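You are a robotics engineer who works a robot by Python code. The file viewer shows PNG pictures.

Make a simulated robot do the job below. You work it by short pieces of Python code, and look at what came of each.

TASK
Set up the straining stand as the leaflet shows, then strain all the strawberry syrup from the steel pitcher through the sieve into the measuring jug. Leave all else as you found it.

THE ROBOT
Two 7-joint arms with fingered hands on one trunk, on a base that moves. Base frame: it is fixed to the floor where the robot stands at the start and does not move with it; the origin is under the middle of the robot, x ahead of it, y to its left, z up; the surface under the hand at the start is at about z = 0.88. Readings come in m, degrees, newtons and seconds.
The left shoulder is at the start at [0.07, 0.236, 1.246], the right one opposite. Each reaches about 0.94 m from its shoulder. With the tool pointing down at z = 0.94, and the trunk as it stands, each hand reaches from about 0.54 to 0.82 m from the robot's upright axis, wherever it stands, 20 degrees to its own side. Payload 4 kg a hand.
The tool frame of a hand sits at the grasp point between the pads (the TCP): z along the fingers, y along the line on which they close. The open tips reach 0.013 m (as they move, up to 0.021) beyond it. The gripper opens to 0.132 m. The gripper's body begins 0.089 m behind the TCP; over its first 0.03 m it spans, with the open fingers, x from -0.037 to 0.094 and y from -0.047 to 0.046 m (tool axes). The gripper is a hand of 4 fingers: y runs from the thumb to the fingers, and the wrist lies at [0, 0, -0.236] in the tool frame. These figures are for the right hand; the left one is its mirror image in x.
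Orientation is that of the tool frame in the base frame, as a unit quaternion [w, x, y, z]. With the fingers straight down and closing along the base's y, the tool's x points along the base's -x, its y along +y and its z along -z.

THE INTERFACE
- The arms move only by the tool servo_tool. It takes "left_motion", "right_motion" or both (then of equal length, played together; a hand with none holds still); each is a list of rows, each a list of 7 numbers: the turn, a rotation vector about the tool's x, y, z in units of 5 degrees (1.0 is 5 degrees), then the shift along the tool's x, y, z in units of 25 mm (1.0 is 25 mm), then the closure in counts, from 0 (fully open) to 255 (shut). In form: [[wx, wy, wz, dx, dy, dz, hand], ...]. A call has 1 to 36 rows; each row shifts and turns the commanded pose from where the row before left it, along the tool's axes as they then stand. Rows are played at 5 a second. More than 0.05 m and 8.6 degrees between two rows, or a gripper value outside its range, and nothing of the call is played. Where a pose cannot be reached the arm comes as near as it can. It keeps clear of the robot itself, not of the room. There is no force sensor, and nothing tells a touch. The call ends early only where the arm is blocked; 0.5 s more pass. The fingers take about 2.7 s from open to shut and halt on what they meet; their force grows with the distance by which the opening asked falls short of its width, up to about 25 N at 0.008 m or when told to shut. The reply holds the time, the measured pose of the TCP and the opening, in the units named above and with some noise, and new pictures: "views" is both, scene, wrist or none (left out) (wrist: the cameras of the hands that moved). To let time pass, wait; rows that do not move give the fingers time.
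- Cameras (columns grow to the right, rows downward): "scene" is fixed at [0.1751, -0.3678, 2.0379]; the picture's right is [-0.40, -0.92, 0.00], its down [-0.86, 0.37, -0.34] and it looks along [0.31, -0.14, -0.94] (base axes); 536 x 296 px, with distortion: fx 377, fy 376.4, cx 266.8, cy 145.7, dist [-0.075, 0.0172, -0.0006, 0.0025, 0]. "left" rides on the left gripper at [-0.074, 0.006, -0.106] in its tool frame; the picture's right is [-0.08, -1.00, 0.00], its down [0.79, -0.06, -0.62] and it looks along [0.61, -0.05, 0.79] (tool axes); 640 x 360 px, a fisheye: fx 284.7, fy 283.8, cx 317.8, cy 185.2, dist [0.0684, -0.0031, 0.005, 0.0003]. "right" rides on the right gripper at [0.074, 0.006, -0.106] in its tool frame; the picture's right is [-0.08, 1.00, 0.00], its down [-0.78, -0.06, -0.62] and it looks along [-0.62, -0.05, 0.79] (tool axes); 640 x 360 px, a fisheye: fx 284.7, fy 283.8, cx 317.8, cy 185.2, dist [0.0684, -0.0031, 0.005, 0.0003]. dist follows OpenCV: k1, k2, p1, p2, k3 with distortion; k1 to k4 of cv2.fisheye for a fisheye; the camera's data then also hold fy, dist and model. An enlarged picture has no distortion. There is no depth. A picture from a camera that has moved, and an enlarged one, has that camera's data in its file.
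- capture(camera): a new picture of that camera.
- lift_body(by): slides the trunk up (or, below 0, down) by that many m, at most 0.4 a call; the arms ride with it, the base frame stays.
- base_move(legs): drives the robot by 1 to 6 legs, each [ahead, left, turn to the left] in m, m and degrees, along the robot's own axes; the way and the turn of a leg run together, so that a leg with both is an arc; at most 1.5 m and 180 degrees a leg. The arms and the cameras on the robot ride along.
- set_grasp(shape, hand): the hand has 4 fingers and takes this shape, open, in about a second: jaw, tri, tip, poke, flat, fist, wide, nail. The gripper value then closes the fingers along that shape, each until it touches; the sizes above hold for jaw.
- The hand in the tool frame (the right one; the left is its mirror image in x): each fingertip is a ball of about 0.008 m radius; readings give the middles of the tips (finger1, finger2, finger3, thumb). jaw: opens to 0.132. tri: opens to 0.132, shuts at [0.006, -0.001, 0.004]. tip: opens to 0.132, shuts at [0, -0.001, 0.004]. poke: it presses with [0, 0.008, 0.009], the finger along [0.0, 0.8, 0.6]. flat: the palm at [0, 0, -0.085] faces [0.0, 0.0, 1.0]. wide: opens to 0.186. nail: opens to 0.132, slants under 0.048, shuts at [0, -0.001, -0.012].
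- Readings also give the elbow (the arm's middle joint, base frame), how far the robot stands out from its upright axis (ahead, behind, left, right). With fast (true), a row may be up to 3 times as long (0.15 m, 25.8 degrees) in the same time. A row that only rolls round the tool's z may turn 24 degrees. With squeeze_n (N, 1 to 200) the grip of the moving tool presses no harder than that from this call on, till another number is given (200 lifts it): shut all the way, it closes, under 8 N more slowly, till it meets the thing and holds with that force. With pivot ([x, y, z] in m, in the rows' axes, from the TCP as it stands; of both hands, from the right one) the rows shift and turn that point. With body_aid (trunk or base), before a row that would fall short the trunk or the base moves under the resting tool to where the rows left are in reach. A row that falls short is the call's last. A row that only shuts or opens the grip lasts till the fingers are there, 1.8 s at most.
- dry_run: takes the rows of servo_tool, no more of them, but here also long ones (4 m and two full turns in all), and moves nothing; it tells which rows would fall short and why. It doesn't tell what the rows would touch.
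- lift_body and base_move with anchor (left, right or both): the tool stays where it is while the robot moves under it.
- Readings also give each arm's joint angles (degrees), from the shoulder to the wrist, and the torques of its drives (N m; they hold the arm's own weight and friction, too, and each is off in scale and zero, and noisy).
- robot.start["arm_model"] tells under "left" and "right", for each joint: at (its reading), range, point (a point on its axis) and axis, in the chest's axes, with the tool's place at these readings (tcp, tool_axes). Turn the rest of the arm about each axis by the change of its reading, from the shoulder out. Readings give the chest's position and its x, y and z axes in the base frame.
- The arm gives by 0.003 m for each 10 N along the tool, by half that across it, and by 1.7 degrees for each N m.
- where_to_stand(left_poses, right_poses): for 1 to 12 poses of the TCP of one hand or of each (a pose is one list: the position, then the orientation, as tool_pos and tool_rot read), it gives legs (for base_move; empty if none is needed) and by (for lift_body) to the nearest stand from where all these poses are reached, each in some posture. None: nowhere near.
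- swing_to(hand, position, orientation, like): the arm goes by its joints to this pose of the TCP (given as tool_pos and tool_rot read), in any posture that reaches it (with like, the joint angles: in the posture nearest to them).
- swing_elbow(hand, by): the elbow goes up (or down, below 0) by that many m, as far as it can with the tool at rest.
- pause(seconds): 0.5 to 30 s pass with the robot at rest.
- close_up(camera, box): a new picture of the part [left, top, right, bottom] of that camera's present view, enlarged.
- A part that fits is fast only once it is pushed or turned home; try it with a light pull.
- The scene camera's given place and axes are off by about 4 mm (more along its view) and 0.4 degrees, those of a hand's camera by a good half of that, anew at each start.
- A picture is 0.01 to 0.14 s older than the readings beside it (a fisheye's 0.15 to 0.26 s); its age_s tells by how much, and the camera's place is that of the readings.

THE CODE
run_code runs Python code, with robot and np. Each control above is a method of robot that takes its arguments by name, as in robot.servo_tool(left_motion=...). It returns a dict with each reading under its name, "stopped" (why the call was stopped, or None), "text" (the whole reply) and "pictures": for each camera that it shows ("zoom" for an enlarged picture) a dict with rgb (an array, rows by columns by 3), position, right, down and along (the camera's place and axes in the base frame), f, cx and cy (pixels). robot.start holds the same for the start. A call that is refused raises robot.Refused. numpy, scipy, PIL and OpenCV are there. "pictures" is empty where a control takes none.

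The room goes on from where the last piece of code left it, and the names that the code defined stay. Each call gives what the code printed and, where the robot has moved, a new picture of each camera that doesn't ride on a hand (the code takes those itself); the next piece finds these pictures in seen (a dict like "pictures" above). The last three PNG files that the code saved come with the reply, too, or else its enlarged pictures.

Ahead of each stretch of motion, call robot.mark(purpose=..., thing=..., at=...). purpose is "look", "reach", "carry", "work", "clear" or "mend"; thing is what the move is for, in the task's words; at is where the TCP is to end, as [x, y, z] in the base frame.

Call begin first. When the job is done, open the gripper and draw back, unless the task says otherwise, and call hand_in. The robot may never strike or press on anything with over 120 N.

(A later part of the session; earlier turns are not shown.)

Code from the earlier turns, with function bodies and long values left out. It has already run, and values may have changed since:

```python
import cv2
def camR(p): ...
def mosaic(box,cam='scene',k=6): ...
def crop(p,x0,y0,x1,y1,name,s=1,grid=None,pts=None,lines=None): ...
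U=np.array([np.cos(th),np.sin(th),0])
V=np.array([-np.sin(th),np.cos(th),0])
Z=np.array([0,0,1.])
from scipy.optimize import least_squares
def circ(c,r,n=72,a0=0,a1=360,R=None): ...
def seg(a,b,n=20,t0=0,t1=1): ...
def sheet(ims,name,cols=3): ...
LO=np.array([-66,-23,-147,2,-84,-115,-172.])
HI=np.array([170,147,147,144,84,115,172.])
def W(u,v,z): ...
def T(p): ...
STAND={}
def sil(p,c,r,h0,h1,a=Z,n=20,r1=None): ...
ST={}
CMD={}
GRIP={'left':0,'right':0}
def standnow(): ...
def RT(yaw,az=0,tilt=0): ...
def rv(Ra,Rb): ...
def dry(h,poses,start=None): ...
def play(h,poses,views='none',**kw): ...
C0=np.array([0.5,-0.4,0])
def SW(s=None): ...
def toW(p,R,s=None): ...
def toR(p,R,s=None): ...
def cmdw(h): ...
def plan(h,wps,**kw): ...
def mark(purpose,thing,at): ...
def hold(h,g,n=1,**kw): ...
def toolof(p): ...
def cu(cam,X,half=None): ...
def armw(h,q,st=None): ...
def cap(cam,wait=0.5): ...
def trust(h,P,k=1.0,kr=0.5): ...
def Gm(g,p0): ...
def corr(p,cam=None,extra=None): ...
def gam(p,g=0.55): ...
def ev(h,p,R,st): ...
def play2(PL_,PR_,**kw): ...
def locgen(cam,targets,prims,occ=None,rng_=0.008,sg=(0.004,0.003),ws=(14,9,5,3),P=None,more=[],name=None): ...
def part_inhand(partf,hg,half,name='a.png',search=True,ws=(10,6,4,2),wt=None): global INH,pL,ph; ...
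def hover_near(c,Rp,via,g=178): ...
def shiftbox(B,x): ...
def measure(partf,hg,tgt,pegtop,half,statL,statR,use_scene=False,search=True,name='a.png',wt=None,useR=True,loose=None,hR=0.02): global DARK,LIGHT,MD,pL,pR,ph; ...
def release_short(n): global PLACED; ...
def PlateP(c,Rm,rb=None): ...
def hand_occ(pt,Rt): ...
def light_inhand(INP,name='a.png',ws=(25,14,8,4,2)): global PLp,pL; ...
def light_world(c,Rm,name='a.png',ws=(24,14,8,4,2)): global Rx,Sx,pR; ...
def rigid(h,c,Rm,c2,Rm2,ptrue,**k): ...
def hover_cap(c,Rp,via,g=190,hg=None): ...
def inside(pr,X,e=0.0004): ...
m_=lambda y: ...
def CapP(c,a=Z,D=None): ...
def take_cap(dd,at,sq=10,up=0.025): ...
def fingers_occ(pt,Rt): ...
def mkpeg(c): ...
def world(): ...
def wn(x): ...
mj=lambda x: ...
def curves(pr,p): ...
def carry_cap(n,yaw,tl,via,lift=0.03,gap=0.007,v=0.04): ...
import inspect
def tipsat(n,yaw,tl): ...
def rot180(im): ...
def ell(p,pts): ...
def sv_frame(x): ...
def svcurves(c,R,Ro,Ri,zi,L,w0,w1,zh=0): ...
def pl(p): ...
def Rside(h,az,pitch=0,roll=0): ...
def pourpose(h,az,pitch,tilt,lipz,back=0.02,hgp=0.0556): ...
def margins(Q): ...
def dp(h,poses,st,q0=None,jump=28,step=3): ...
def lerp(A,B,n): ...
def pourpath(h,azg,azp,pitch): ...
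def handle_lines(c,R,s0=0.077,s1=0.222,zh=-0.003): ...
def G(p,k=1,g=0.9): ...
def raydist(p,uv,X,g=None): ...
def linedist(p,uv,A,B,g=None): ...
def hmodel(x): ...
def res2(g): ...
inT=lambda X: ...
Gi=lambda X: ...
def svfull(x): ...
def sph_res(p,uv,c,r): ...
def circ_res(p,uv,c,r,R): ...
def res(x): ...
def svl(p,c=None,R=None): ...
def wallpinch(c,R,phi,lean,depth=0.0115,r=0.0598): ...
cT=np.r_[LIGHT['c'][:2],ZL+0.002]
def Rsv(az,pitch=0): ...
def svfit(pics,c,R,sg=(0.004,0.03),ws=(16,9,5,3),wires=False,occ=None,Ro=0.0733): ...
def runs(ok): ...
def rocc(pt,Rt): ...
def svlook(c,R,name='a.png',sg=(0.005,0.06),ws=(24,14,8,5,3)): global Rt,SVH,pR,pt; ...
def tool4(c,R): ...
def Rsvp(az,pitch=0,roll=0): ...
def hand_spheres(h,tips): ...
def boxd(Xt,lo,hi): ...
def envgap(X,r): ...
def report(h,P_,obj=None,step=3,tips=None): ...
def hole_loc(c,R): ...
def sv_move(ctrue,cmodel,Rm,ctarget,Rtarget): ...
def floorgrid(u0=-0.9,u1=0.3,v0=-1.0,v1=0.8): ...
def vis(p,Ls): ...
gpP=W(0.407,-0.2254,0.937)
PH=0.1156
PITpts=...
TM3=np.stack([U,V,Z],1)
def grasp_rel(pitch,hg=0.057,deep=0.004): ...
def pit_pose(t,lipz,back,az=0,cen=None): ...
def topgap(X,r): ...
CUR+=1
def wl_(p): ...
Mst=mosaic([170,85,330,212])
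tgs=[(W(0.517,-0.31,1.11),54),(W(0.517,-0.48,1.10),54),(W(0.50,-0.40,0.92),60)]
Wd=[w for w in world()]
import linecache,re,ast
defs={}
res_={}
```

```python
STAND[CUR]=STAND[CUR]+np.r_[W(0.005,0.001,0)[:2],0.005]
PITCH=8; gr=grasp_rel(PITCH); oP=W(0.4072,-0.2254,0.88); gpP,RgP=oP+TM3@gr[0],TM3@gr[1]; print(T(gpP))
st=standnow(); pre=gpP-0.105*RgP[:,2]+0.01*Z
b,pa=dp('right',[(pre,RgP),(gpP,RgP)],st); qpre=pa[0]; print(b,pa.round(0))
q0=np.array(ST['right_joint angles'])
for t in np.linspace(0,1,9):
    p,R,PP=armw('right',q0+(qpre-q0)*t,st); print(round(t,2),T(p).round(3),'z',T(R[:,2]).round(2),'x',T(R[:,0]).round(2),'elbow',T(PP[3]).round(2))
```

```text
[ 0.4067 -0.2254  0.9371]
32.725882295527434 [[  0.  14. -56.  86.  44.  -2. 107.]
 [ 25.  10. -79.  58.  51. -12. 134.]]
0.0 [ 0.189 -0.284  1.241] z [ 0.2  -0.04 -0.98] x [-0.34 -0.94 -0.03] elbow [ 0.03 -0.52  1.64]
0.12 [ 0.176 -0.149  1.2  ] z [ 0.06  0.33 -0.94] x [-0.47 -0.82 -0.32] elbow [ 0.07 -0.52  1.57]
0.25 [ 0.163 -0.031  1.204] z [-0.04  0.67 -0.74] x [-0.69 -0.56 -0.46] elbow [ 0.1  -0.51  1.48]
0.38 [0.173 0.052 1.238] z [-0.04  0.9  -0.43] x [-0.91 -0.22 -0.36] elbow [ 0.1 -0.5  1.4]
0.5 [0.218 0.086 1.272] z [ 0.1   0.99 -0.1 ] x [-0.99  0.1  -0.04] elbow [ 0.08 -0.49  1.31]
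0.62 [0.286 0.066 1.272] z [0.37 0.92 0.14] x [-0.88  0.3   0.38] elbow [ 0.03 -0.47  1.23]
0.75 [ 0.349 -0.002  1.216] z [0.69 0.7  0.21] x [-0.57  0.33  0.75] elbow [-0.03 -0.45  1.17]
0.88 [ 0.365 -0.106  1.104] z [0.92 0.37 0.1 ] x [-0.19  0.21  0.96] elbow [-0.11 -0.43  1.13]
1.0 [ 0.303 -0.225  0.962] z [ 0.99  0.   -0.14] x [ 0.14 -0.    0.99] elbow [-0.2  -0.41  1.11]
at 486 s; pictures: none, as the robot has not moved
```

```python
pA,RA=cmdw('right'); knots=[]; qk=q0.copy()
for t in np.linspace(0,1,9)[1:-1]:
    ql=q0+(qpre-q0)*t; pt_=pA+(pre-pA)*t+W(-0.035,0.03,0)*np.sin(np.pi*t)
    f=lambda q:np.r_[(armw('right',q,st)[0]-pt_)*600,(q-ql)*[1,1,1,1,1,1,0.7],np.maximum(22-np.minimum(q-LO,HI-q),0)*3]
    qk=least_squares(f,ql).x; p,R,PP=armw('right',qk,st); knots.append((p,R)); print(round(t,2),T(p).round(3),'z',T(R[:,2]).round(2),'x',T(R[:,0]).round(2),qk.round(0))
g_=np.linspace(GRIP['right'],45,len(knots)+1)
PR_=plan('right',[dict(p=p,R=R,g=g,b=0.03,w=8,v=0.04) for (p,R),g in zip(knots,g_)]+[dict(p=pre,R=RgP,g=45,w=7,v=0.03)])
print(len(PR_)); r=dry('right',PR_); report('right',PR_)
print(min(np.min(np.linalg.norm((toW(q[0],q[1])[0]+hand_spheres('right',[[0.023,0.064,0.005],[0,0.064,0.005],[-0.023,0.064,0.005],[0,-0.064,0.003]])[0]@toW(q[0],q[1])[1].T)[:,None]-(oP+PITpts@TM3.T)[None],axis=2))-0.0105 for q in PR_))
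```

```text
0.12 [ 0.201 -0.258  1.203] z [ 0.11  0.16 -0.98] x [-0.62 -0.76 -0.19] [ 118.   33. -113.  122.  -61.   12.   29.]
0.25 [ 0.205 -0.237  1.166] z [ 0.06  0.41 -0.91] x [-0.86 -0.44 -0.25] [ 104.   41. -108.  119.  -53.   11.   40.]
0.38 [ 0.214 -0.22   1.13 ] z [ 0.1   0.67 -0.73] x [-0.99 -0.01 -0.14] [  85.   51. -101.  115.  -40.   12.   51.]
0.5 [ 0.228 -0.21   1.094] z [ 0.26  0.83 -0.5 ] x [-0.92  0.36  0.12] [ 63.  56. -92. 112. -21.  12.  63.]
0.62 [ 0.245 -0.206  1.059] z [ 0.51  0.82 -0.28] x [-0.7   0.58  0.42] [ 41.  54. -84. 108.  -0.  10.  74.]
0.75 [ 0.265 -0.209  1.026] z [ 0.78  0.62 -0.11] x [-0.37  0.59  0.72] [ 19.  45. -74. 101.  21.   6.  85.]
0.88 [ 0.285 -0.216  0.993] z [ 0.96  0.28 -0.06] x [-0.03  0.34  0.94] [  5.  29. -63.  94.  37.   2.  96.]
33
every row is in reach
{'hand-stand': (158, 32), 'hand-caps': (189, 32), 'hand-leaflet': (408, 32), 'hand-table': (52, 32), 'hand-shelf': (452, 6)}
0.054928249505864245
at 486 s; pictures: scene
```

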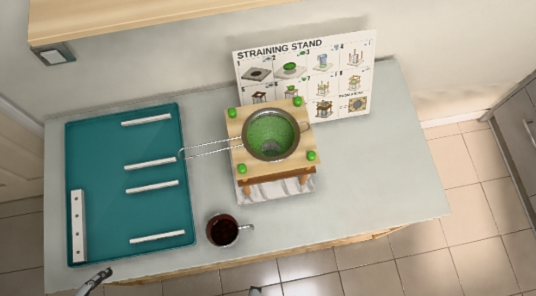

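```python
RLo=RT(103,283,27); pLo=W(0.505,-0.07,1.245); print(ev('left',pLo,RLo,st))
PL_=plan('left',[dict(p=pLo,R=RLo,v=0.015,w=4)]); print(len(PL_)); rl=dry('left',PL_)
if 'every row' in rl['text']:
    mark('reach','steel pitcher',gpP); play2(PL_,PR_); print(ST['right_fingertips'])
    pR=cap('right'); pt,Rt=toolof(pR)
    def pitl(p,o=None,Rm=None):
        o=oP if o is None else o; Rm=TM3 if Rm is None else Rm
        return [circ(o+PH*Rm[:,2],0.0455,R=Rm),circ(o+0.002*Rm[:,2],0.040,R=Rm)]+sil(p,o,0.041,0.005,0.095,Rm[:,2])+[o+PITpts[-10:]@Rm.T]
    pa=cu('right',oP+0.06*Z,150)
    pL=cap('left',0)
    sheet([crop(gam(pR,0.9),0,0,640,360,None,1),crop(gam(pa,0.9),0,0,640,640,None,1,lines=pitl(pa)),crop(gam(pL,0.9),0,0,640,360,None,1)],'a.png',3)
```

```text
29/155/ -20
20
every row is in reach
left t=494.0 T [ 0.5067 -0.0746  1.2437] err mm [ 1.6 -4.6 -1.3] deg [ 0.02 -0.06 -0.12] open 0.1313 q [109.2, 28.2, -115.3, 65.8, -54.9, 33.6, -19.2] chest z 1.4523 stopped None
right t=494.0 T [ 0.3037 -0.229   0.9607] err mm [ 0.9 -3.6 -1. ] deg [ 0.11 -0.08 -0.09] open 0.1074 q [14.3, 20.5, -81.9, 83.6, 63.1, -14.2, 119.8] chest z 1.4523 stopped None
[[0.0236, 0.0624, 0.0049], [0.0, 0.0621, 0.0056], [-0.0234, 0.0613, 0.0052], [0.0001, -0.0635, 0.0033]]
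at 494 s; pictures: scene, a.png
```

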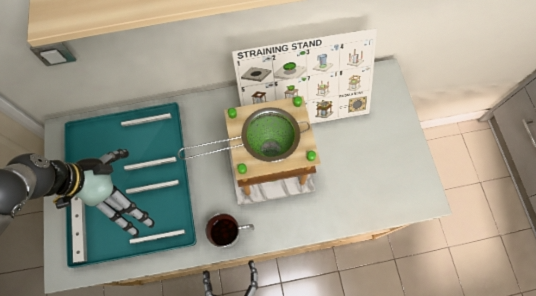

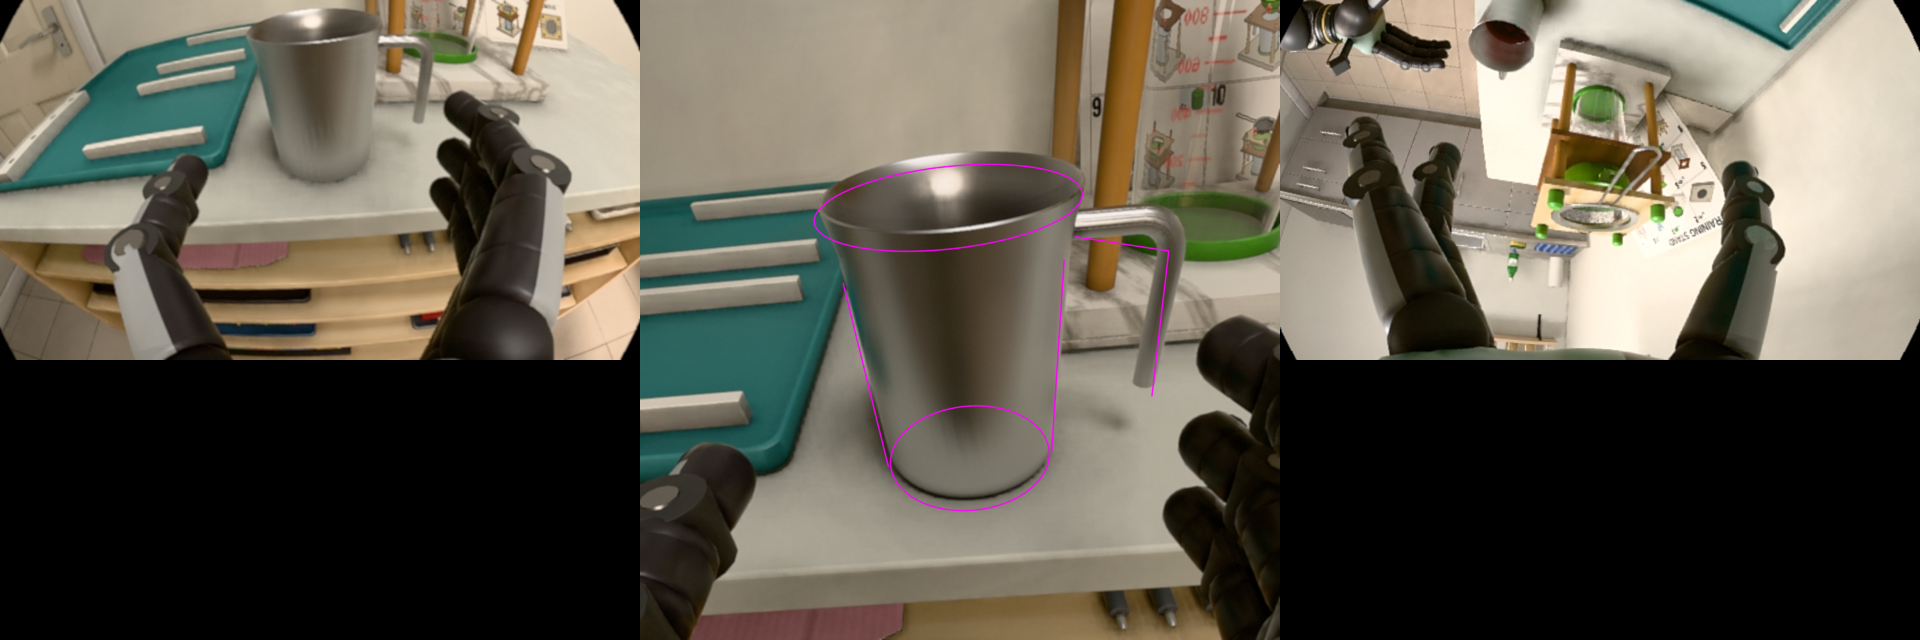

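```python
pR,picsR,exR,gR,ims=locgen('right',[(W(0.517,-0.31,0.93),54),(W(0.517,-0.48,0.93),54),(W(0.59,-0.39,0.92),54)],world(),rng_=0.01,sg=(0.005,0.015),more=[(oP+0.11*Z,80),(oP+0.01*Z,70),(oP+0.07*Z-0.07*V,70)])
pt,Rt=toolof(pR); print('tool true',T(pt),'cmd',T(cmdw('right')[0]),'deg',np.degrees(T(RgP@rv(RgP,Rt))).round(2))
sheet([crop(gam(p,0.9),0,0,640,640,None,1,grid=50,lines=pitl(p)) for p in exR],'a.png',3); sheet(ims,'b.png',3)
```

```text
fit n=271/318 med=0.42 in=0.86 [ 0.005  -0.005   0.0008  0.0025 -0.0048  0.0072]
  right camera shift [-5.9  3.9 -0.8] [-0.2   0.24 -0.42]
tool true [ 0.2972 -0.2231  0.9608] cmd [ 0.3027 -0.2254  0.9617] deg [ 0.06  0.26 -0.43]
at 494 s; pictures: a.png, b.png
```

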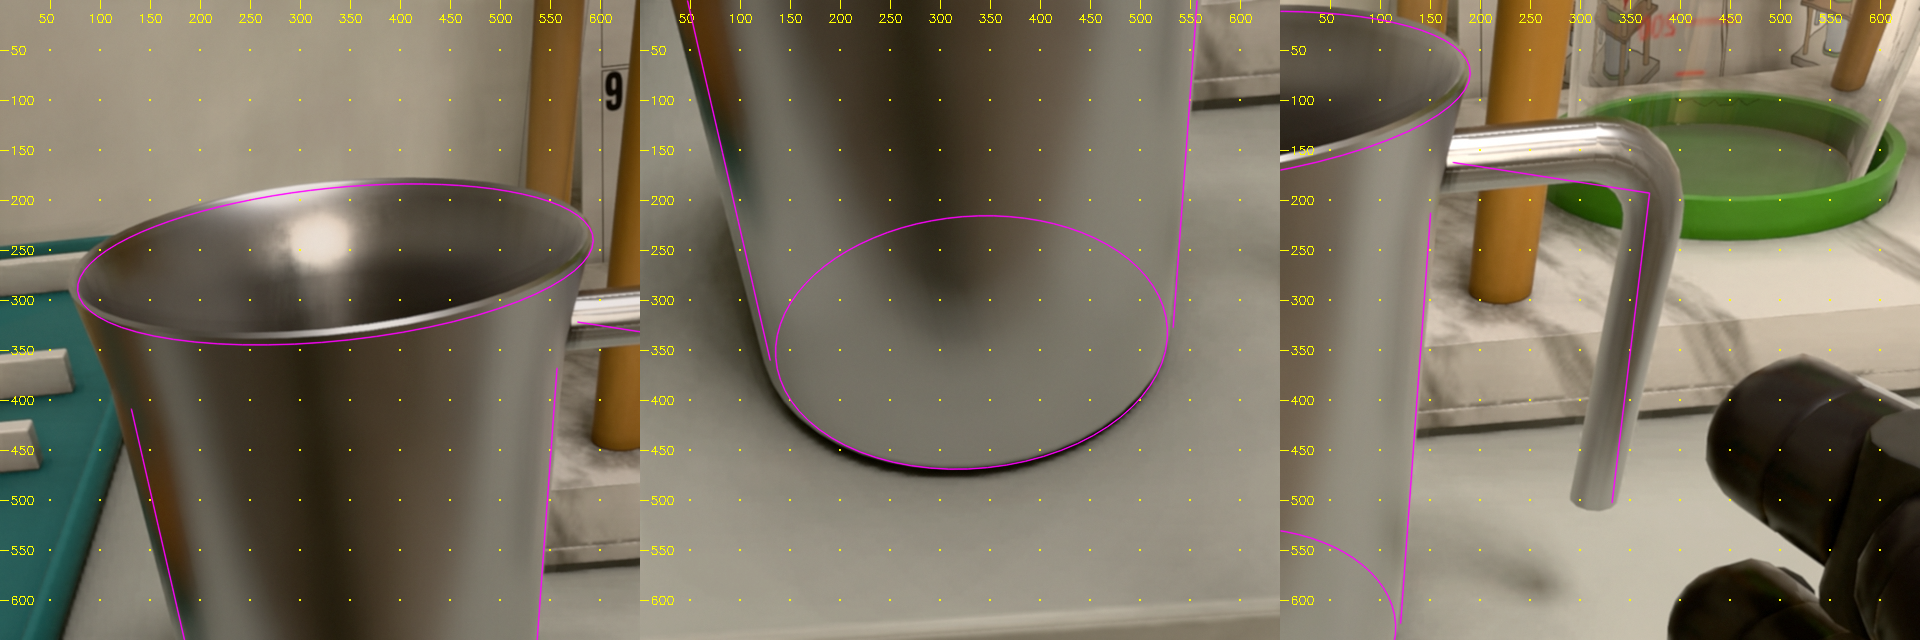

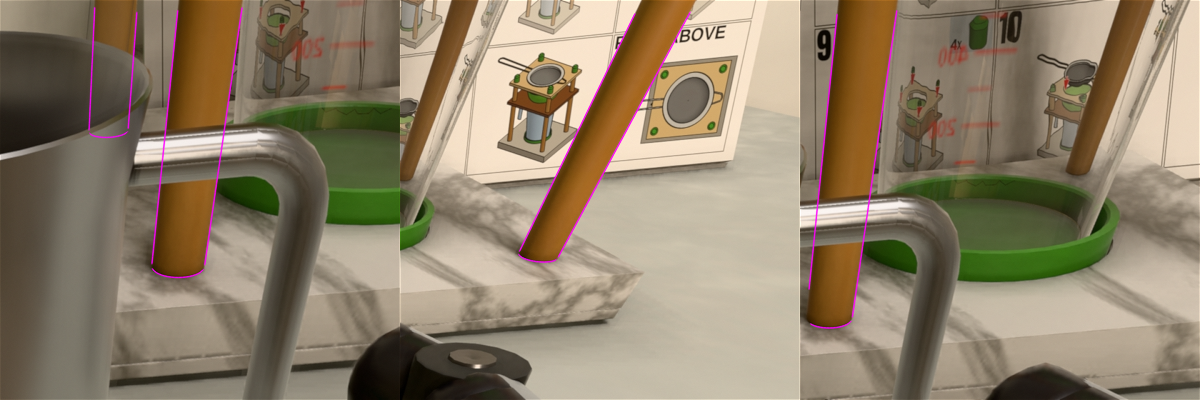

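```python
oP=W(0.4072,-0.2244,0.88); gr=grasp_rel(PITCH,hg=0.058,deep=0.005); gpP,RgP=oP+TM3@gr[0],TM3@gr[1]; gpP=gpP-0.0015*RgP[:,1]
trust('right',pR)
play('right',plan('right',[dict(p=gpP-0.06*RgP[:,2],R=RgP,g=60,v=0.02,b=0.01),dict(p=gpP-0.028*RgP[:,2],g=62,v=0.015)])); print(ST['right_fingertips'])
pR=cap('right'); pt,Rt=toolof(pR); pa=cu('right',oP+0.06*Z,190)
pL,picsL,exL,gL,ims=locgen('left',[(W(0.517,-0.31,1.11),54),(W(0.50,-0.40,0.92),60),(W(0.667,-0.31,1.11),54)],world(),rng_=0.012,sg=(0.008,0.008),more=[(oP+0.06*Z-0.03*U,75)])
sheet([crop(gam(pR,0.9),0,0,640,360,None,1.5,lines=pitl(pR)),rot180(crop(gam(exL[0],0.9),0,0,640,640,None,1,lines=pitl(exL[0])))],'a.png',2)
Mp3=mosaic([190,205,275,275]); Mp3['extra']=np.zeros(6); corr(Mp3,'scene'); sheet([crop(gam(Mp3,0.7),0,0,Mp3['rgb'].shape[1],Mp3['rgb'].shape[0],None,1.7,lines=pitl(Mp3)+[circ(pt+Rt@np.array(t),0.008) for t in ST['right_fingertips']])],'b.png')
```

```text
trust [-5.5  2.3 -0.9] [ 0.06  0.26 -0.43]
right t=495.7 T [ 0.386  -0.227   0.9419] err mm [ 6.  -4.1  0.1] deg [ 0.21 -0.07  0.15] open 0.099 q [20.6, 13.0, -77.5, 66.8, 53.9, -12.2, 128.6] chest z 1.4522 stopped None
[[0.0225, 0.0573, 0.0047], [0.0007, 0.0576, 0.0049], [-0.0233, 0.0582, 0.0042], [0.0005, -0.0593, 0.0042]]
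  fit n=1426/1672 med=0.84 in=0.57 [ 0.0035  0.0008  0.0013  0.0001 -0.0038  0.0062]
  left camera shift [-3.3 -1.5 -1.3] [-0.05  0.21 -0.36]
at 496 s; pictures: scene, a.png, b.png
```

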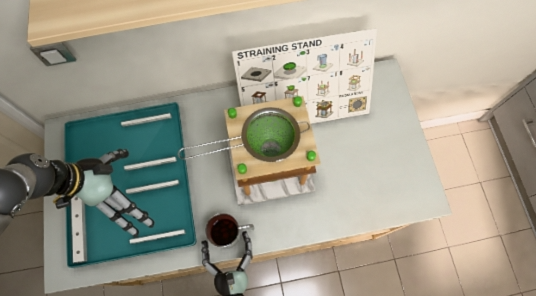

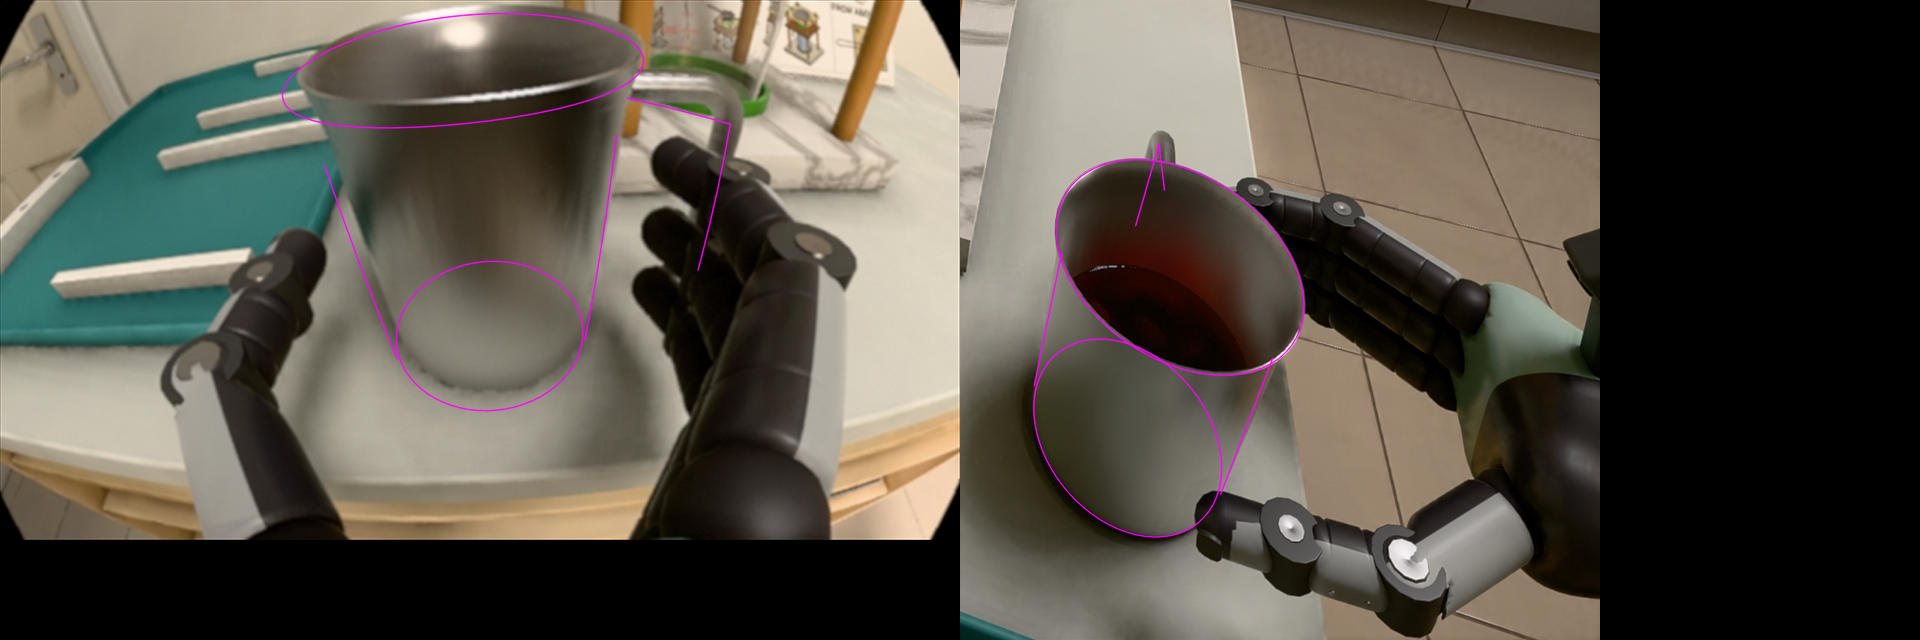

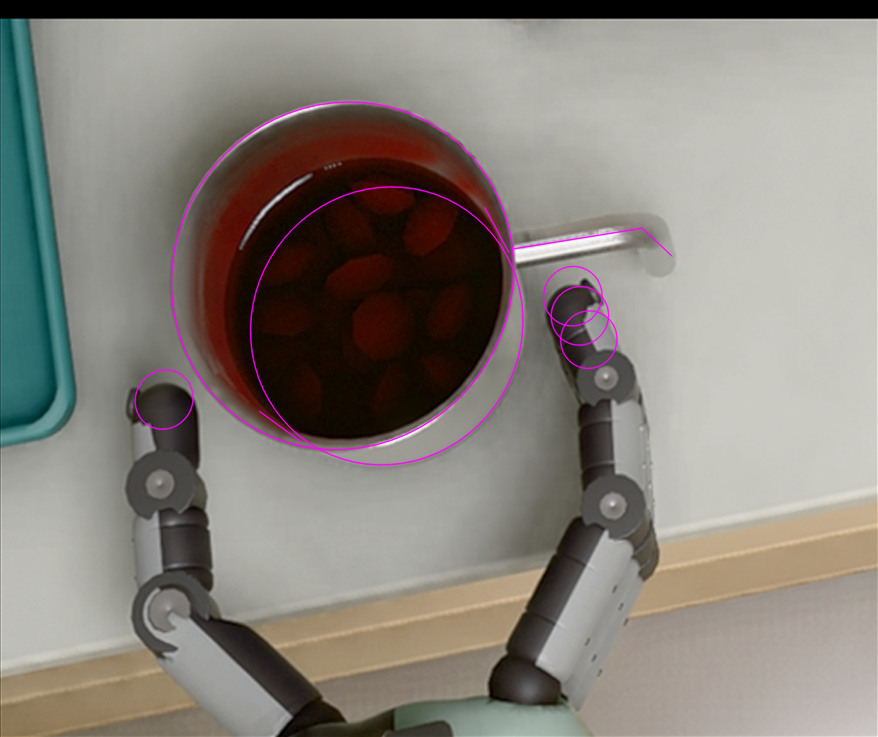

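```python
play('right',plan('right',[dict(d=0.027*RgP[:,2]-0.001*V,v=0.012)]))
pR=cap('right'); pt,Rt=toolof(pR)
Mp3=mosaic([190,205,275,275]); Mp3['extra']=np.zeros(6); corr(Mp3,'scene')
sheet([crop(gam(pR,0.9),0,0,640,360,None,1.5),crop(gam(Mp3,0.7),0,0,Mp3['rgb'].shape[1],Mp3['rgb'].shape[0],None,1.7,lines=[circ(oP+0.058*Z,0.042),seg(oP+0.058*Z-0.07*V,oP+0.058*Z+0.07*V)])],'a.png',2)
```

```text
right t=496.9 T [ 0.4121 -0.2281  0.9381] err mm [ 5.4 -4.2  0. ] deg [ 0.21 -0.07  0.15] open 0.099 q [22.5, 10.2, -75.4, 60.9, 50.8, -10.5, 130.8] chest z 1.4522 stopped None
at 497 s; pictures: scene, a.png
```

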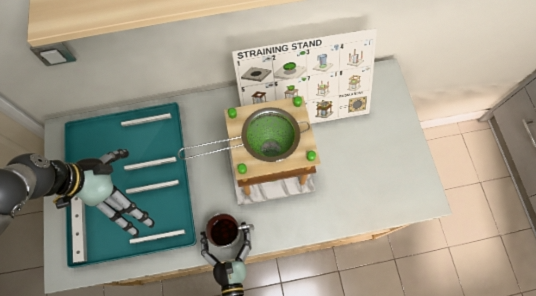

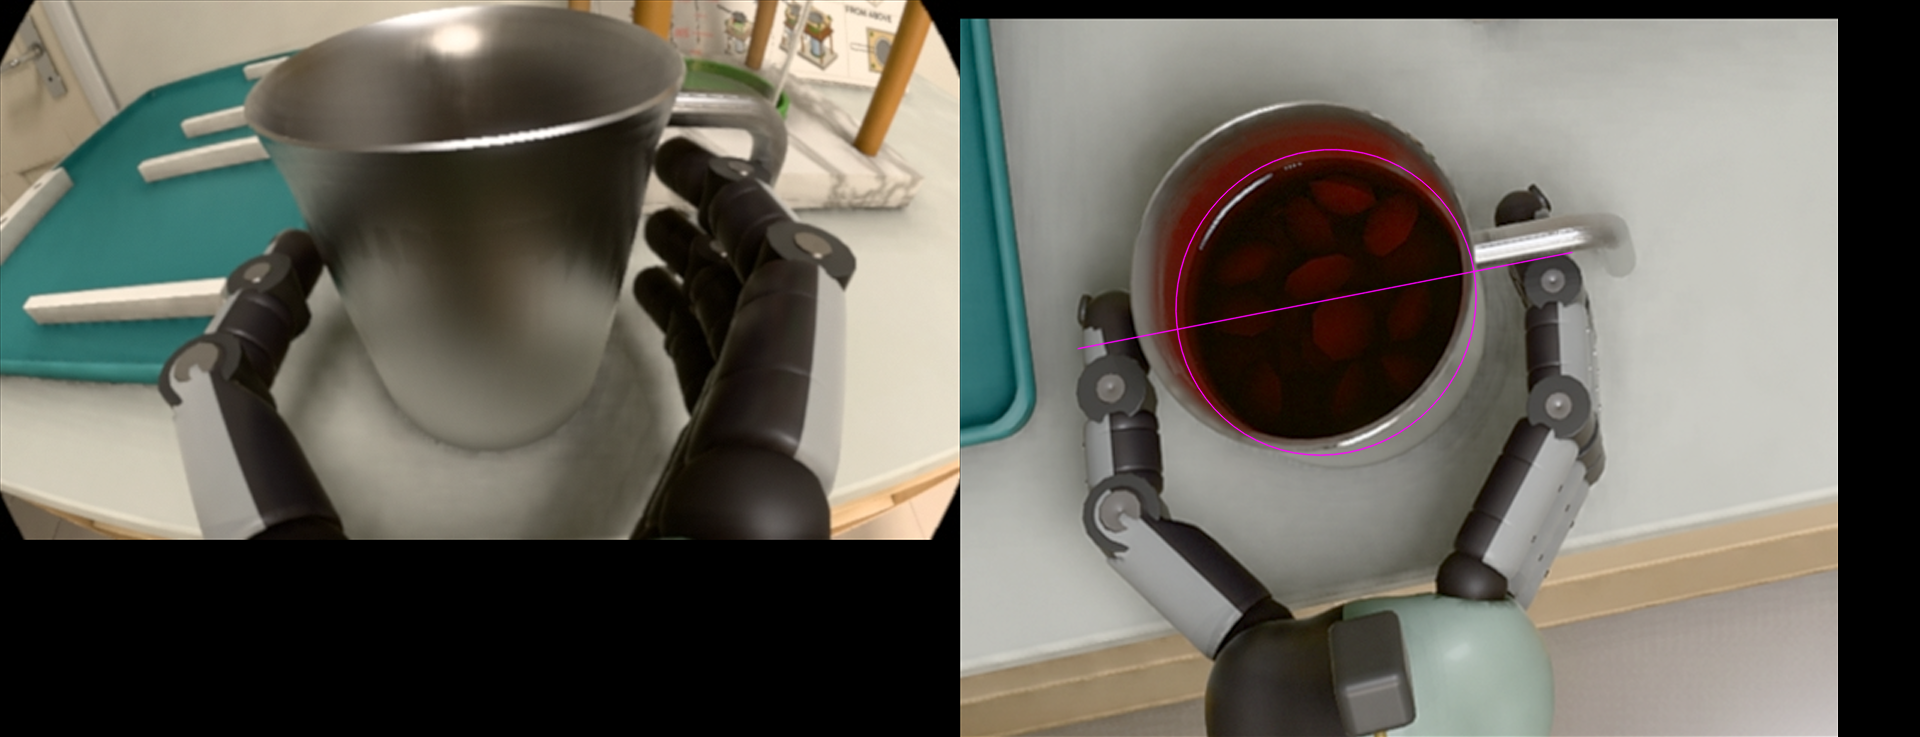

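```python
p,R=CMD['right']
play('right',[(p,R,78),(p,R,92),(p,R,110),(p,R,255)],squeeze_n=200); hold('right',255,2); print(ST['right_fingertips'])
pR=cap('right'); pt,Rt=toolof(pR); pRg=pR
Mp3=mosaic([190,205,275,275]); Mp3['extra']=np.zeros(6); corr(Mp3,'scene')
sheet([crop(gam(pR,0.9),0,0,640,360,None,1.5),crop(gam(Mp3,0.7),0,0,Mp3['rgb'].shape[1],Mp3['rgb'].shape[0],None,1.7,lines=[circ(oP+PH*Z,0.0455),seg(oP+0.058*Z-0.07*V,oP+0.058*Z+0.07*V)])],'a.png',2)
```

```text
right t=499.0 T [ 0.4123 -0.228   0.9382] err mm [ 5.6 -4.1  0.1] deg [0.2  0.02 0.14] open 0.0764 q [22.5, 10.2, -75.4, 60.9, 50.8, -10.6, 130.7] chest z 1.4522 stopped None
right t=499.4 T [ 0.4123 -0.228   0.9382] err mm [ 5.6 -4.1  0.1] deg [0.11 0.01 0.06] open 0.0761 q [22.6, 10.2, -75.4, 61.0, 50.8, -10.6, 130.7] chest z 1.4522 stopped None
[[0.0229, 0.046, 0.0052], [0.0002, 0.0464, 0.005], [-0.0224, 0.0472, 0.0048], [0.0002, -0.0479, 0.0042]]
at 499 s; pictures: scene, a.png
```

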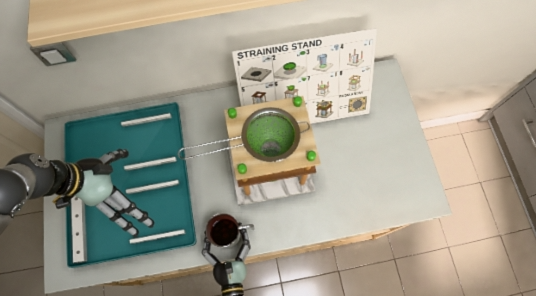

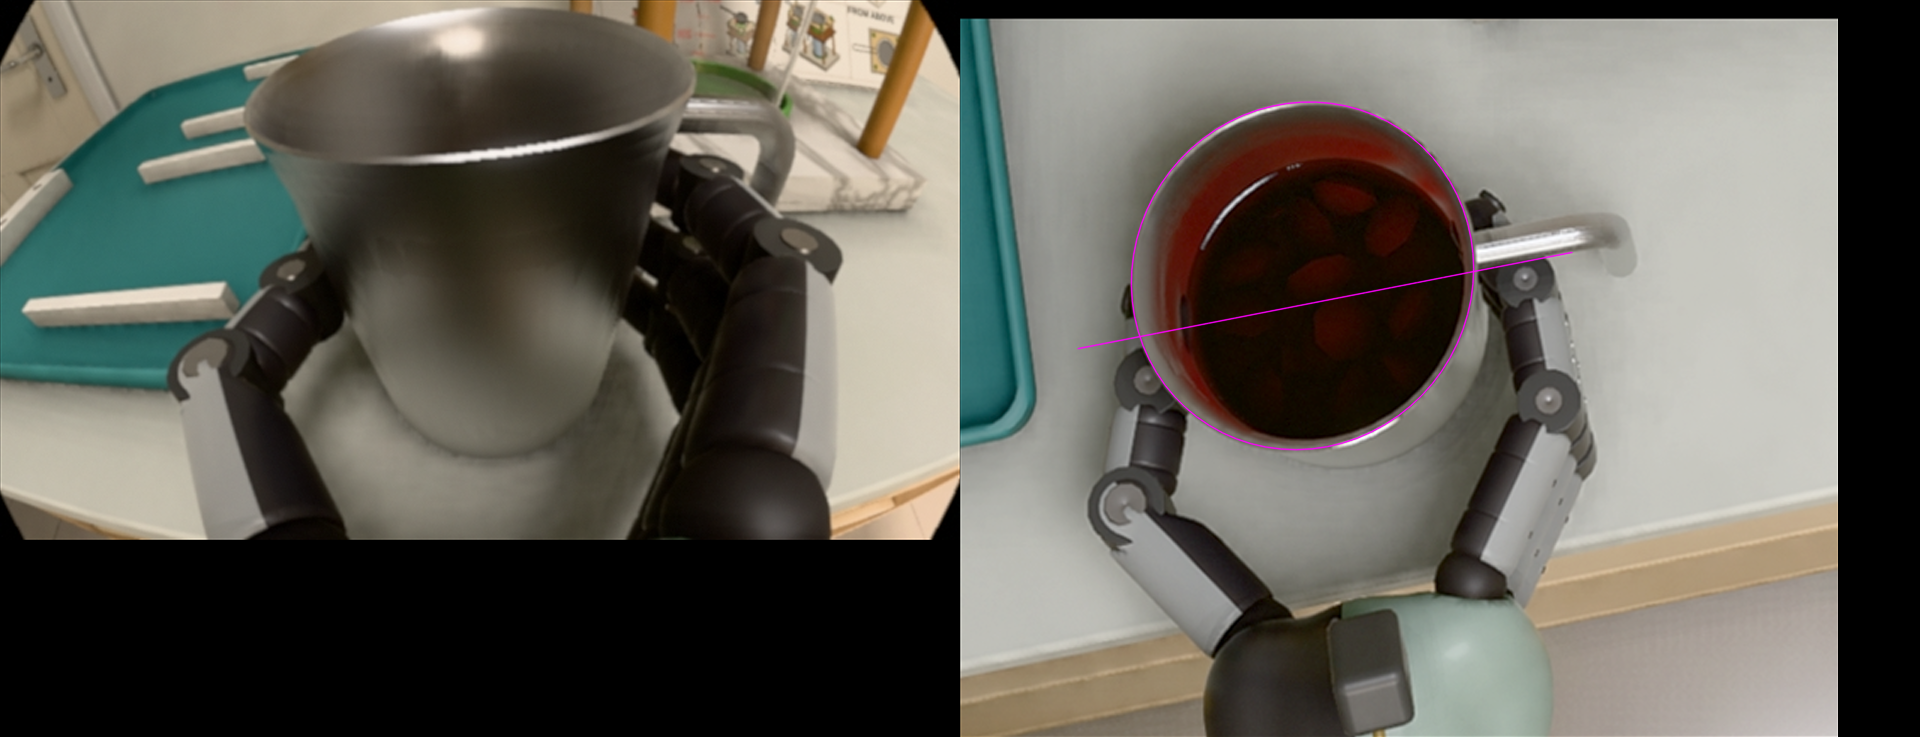

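```python
GRASP=(CMD['right'][0].copy(),CMD['right'][1].copy()); pg,Rg=cmdw('right')
PIH=(Rg.T@(oP-pg),Rg.T@TM3); print(PIH[0].round(4))
def pit_tool(o,Rm): Rt_=Rm@PIH[1].T; return o-Rt_@PIH[0],Rt_
tq=np.array(ST['right_joint torques'])
mark('carry','steel pitcher',pit_tool(*pit_pose(45,1.25,0.016))[0])
play('right',plan('right',[dict(d=0.03*Z,v=0.008)])); print(ST['right_fingertips'],(np.array(ST['right_joint torques'])-tq).round(2))
pR=cap('right',1.0)
def diffpic(a,b):
    ga,gb=[cv2.cvtColor(p['rgb'],cv2.COLOR_RGB2GRAY) for p in (a,b)]; return cv2.resize(np.stack([ga,gb,gb],-1),None,fx=1.5,fy=1.5,interpolation=cv2.INTER_CUBIC)
sheet([crop(gam(pR,0.9),0,0,640,360,None,1.5),diffpic(pRg,pR)],'a.png',2)
```

```text
[-0.0574  0.0005  0.0086]
right t=500.9 T [ 0.4135 -0.2284  0.9665] err mm [ 6.8 -4.5 -1.6] deg [ 0.18 -0.07 -0.17] open 0.076 q [23.7, 13.6, -76.4, 69.2, 51.3, -15.5, 127.9] chest z 1.4518 stopped None
[[0.023, 0.0472, 0.0047], [0.0002, 0.0464, 0.005], [-0.0224, 0.0472, 0.0048], [0.0002, -0.0479, 0.0042]] [ 3.41 -1.18  1.39  2.32  0.37  1.23  0.  ]
at 501 s; pictures: scene, a.png
```

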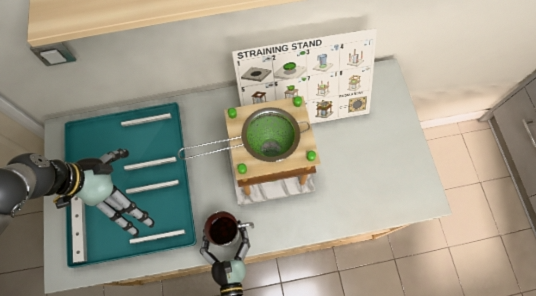

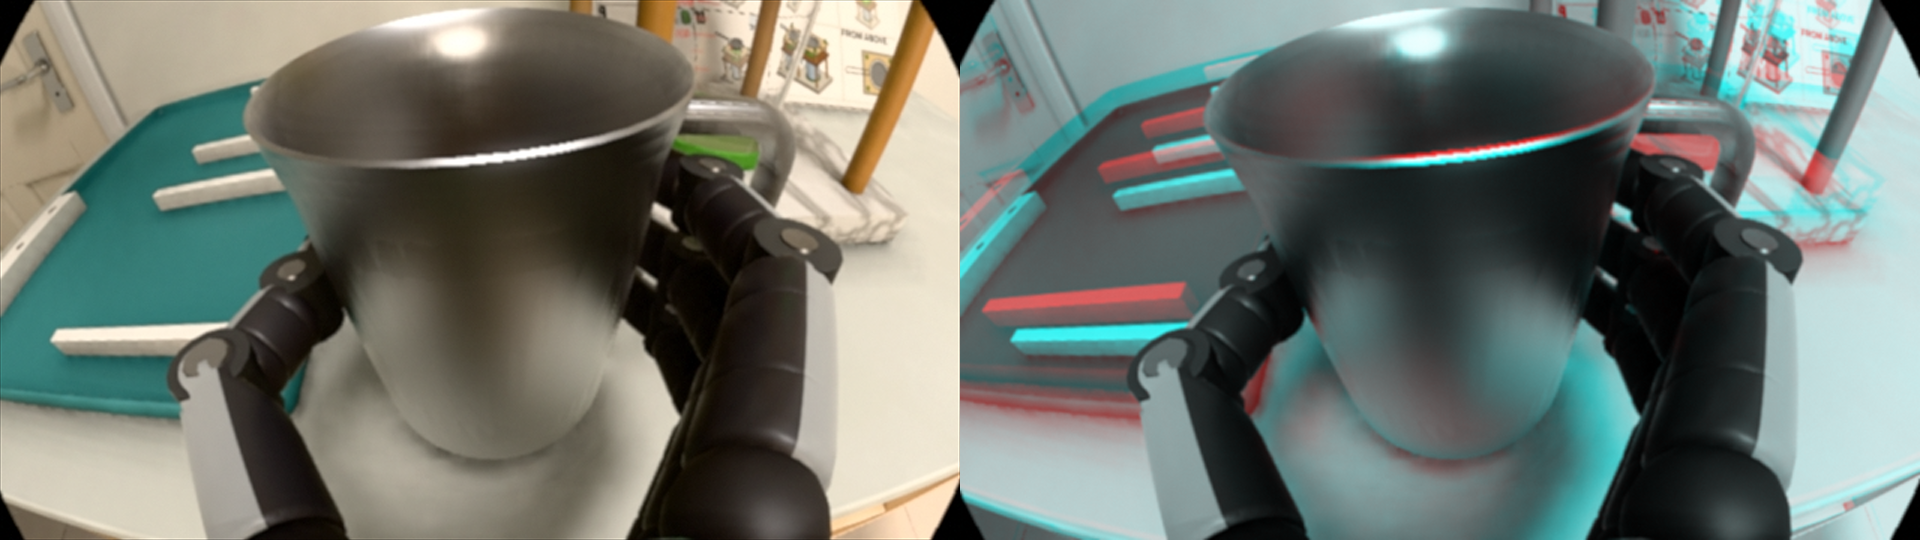

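```python
cSv=cT+W(0.003,0,0)
def pp_(t,lz,back=0.016,du=0): return pit_tool(*pit_pose(t,lz,back,0,cSv+du*U))
wl=[dict(p=W(0.405,-0.245,1.08),b=0.07,v=0.03),dict(zip(('p','R'),pp_(14,1.305,0.0,-0.175)),b=0.07,v=0.032,w=3),dict(zip(('p','R'),pp_(28,1.29,0.016,-0.04)),b=0.025,v=0.026,w=3),dict(zip(('p','R'),pp_(38,1.266)),v=0.012,w=2.5)]
P_=plan('right',wl,ramp=3); print(len(P_)); report('right',P_,PIH[0]+PITpts@PIH[1].T)
TT_=[38,46,55,60,70,80,90,100,115,130]; LZ_=[1.266,1.248,1.231,1.228,1.224,1.219,1.213,1.205,1.192,1.184]
def pourrow(t,g=255,dz=0):
    p,R=pp_(t,np.interp(t,TT_,LZ_)+dz,np.interp(t,[55,90,130],[0.016,0.02,0.012])); return toR(p,R)+(g,)
Q_=[pourrow(t) for t in np.arange(40,131,5)]
HC,Hr=hand_spheres('right',ST['right_fingertips']); OBJ=PIH[0]+PITpts@PIH[1].T
print([(int(1000*topgap(toW(q[0],q[1])[0]+HC@toW(q[0],q[1])[1].T,Hr).min()),int(1000*topgap(toW(q[0],q[1])[0]+OBJ@toW(q[0],q[1])[1].T,0).min())) for q in Q_])
r=dry('right',P_); r2=dry('right',P_[::2]+Q_)
pl0,Rl0=cmdw('left'); CL,rL=hand_spheres('left',ST['left_fingertips']); XL=pl0+CL@Rl0.T
print('gap to left hand',min((np.linalg.norm((toW(q[0],q[1])[0]+np.vstack([HC,OBJ])@toW(q[0],q[1])[1].T)[:,None]-XL[None],axis=2)-rL[None]-np.r_[Hr,np.zeros(len(OBJ))][:,None]).min() for q in P_+Q_))
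```

```text
24
{'hand-stand': (48, 23), 'hand-caps': (43, 23), 'hand-leaflet': (251, 23), 'hand-table': (61, 0), 'hand-shelf': (219, 23), 'obj-stand': (22, 10), 'obj-caps': (12, 17), 'obj-leaflet': (218, 23), 'obj-table': (34, 0), 'obj-shelf': (202, 23)}
[(40, 19), (31, 14), (23, 13), (16, 14), (15, 22), (13, 31), (12, 38), (12, 44), (12, 50), (12, 55), (12, 60), (12, 59), (12, 58), (13, 56), (13, 53), (14, 49), (16, 48), (18, 45), (17, 43)]
every row is in reach
every row is in reach
gap to left hand 0.14977046717618694
at 501 s; pictures: scene
```

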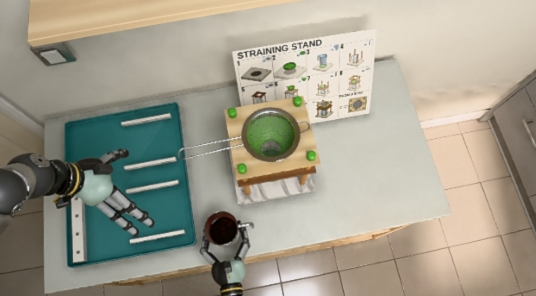

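```python
wl=[dict(p=W(0.398,-0.24,1.09),b=0.07,v=0.028),dict(zip(('p','R'),pp_(14,1.318,0.0,-0.182)),b=0.07,v=0.03,w=3),dict(zip(('p','R'),pp_(28,1.302,0.016,-0.035)),b=0.025,v=0.025,w=3),dict(zip(('p','R'),pp_(38,1.273)),v=0.012,w=2.5)]
P_=plan('right',wl,ramp=3); print(len(P_)); report('right',P_,OBJ); r=dry('right',P_)
if 'every row' in r['text']:
    play('right',P_); print(ST['right_fingertips'])
    pR=cap('right',0.8); p,R=cmdw('right'); oN,RN=p+R@PIH[0],R@PIH[1]
    sLp=[(W(0.517,-0.31,1.11),54),(W(0.50,-0.40,0.92),60),(W(0.667,-0.31,1.11),54)]
    pL,picsL,exL,gL,ims=locgen('left',sLp,world(),rng_=0.008,sg=(0.008,0.008),more=[(cT+0.06*Z-0.03*V,110)])
    Mq=mosaic([235,95,345,190]); Mq['extra']=np.zeros(6); corr(Mq,'scene')
    sheet([crop(gam(pR,0.9),0,0,640,360,None,1.5),diffpic(pRg,pR)],'b.png',2)
    sheet([rot180(crop(gam(exL[0],0.9),0,0,640,640,None,1.3,lines=pitl(exL[0],oN,RN))),crop(gam(Mq,0.8),0,0,Mq['rgb'].shape[1],Mq['rgb'].shape[0],None,1.4,lines=pitl(Mq,oN,RN)+[circ(cSv,0.073)])],'a.png',2)
```

```text
26
{'hand-stand': (55, 25), 'hand-caps': (49, 25), 'hand-leaflet': (255, 25), 'hand-table': (61, 0), 'hand-shelf': (213, 25), 'obj-stand': (29, 11), 'obj-caps': (25, 19), 'obj-leaflet': (222, 25), 'obj-table': (34, 0), 'obj-shelf': (194, 21)}
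every row is in reach
right t=507.3 T [ 0.6021 -0.4877  1.2547] err mm [ 6.8 -5.  -0.7] deg [ 0.37  0.15 -0.02] open 0.0756 q [57.4, 37.9, -65.5, 76.1, 9.7, -27.4, 116.9] chest z 1.4527 stopped None
[[0.0231, 0.0467, 0.0056], [0.0002, 0.0464, 0.005], [-0.0224, 0.0472, 0.0048], [0.0002, -0.0479, 0.0042]]
  fit n=1431/1683 med=0.86 in=0.55 [ 0.0017  0.0022  0.0016  0.001  -0.0047  0.0047]
  left camera shift [-1.2 -2.5 -1.6] [-0.11  0.25 -0.27]
at 516 s; pictures: scene, b.png, a.png
```

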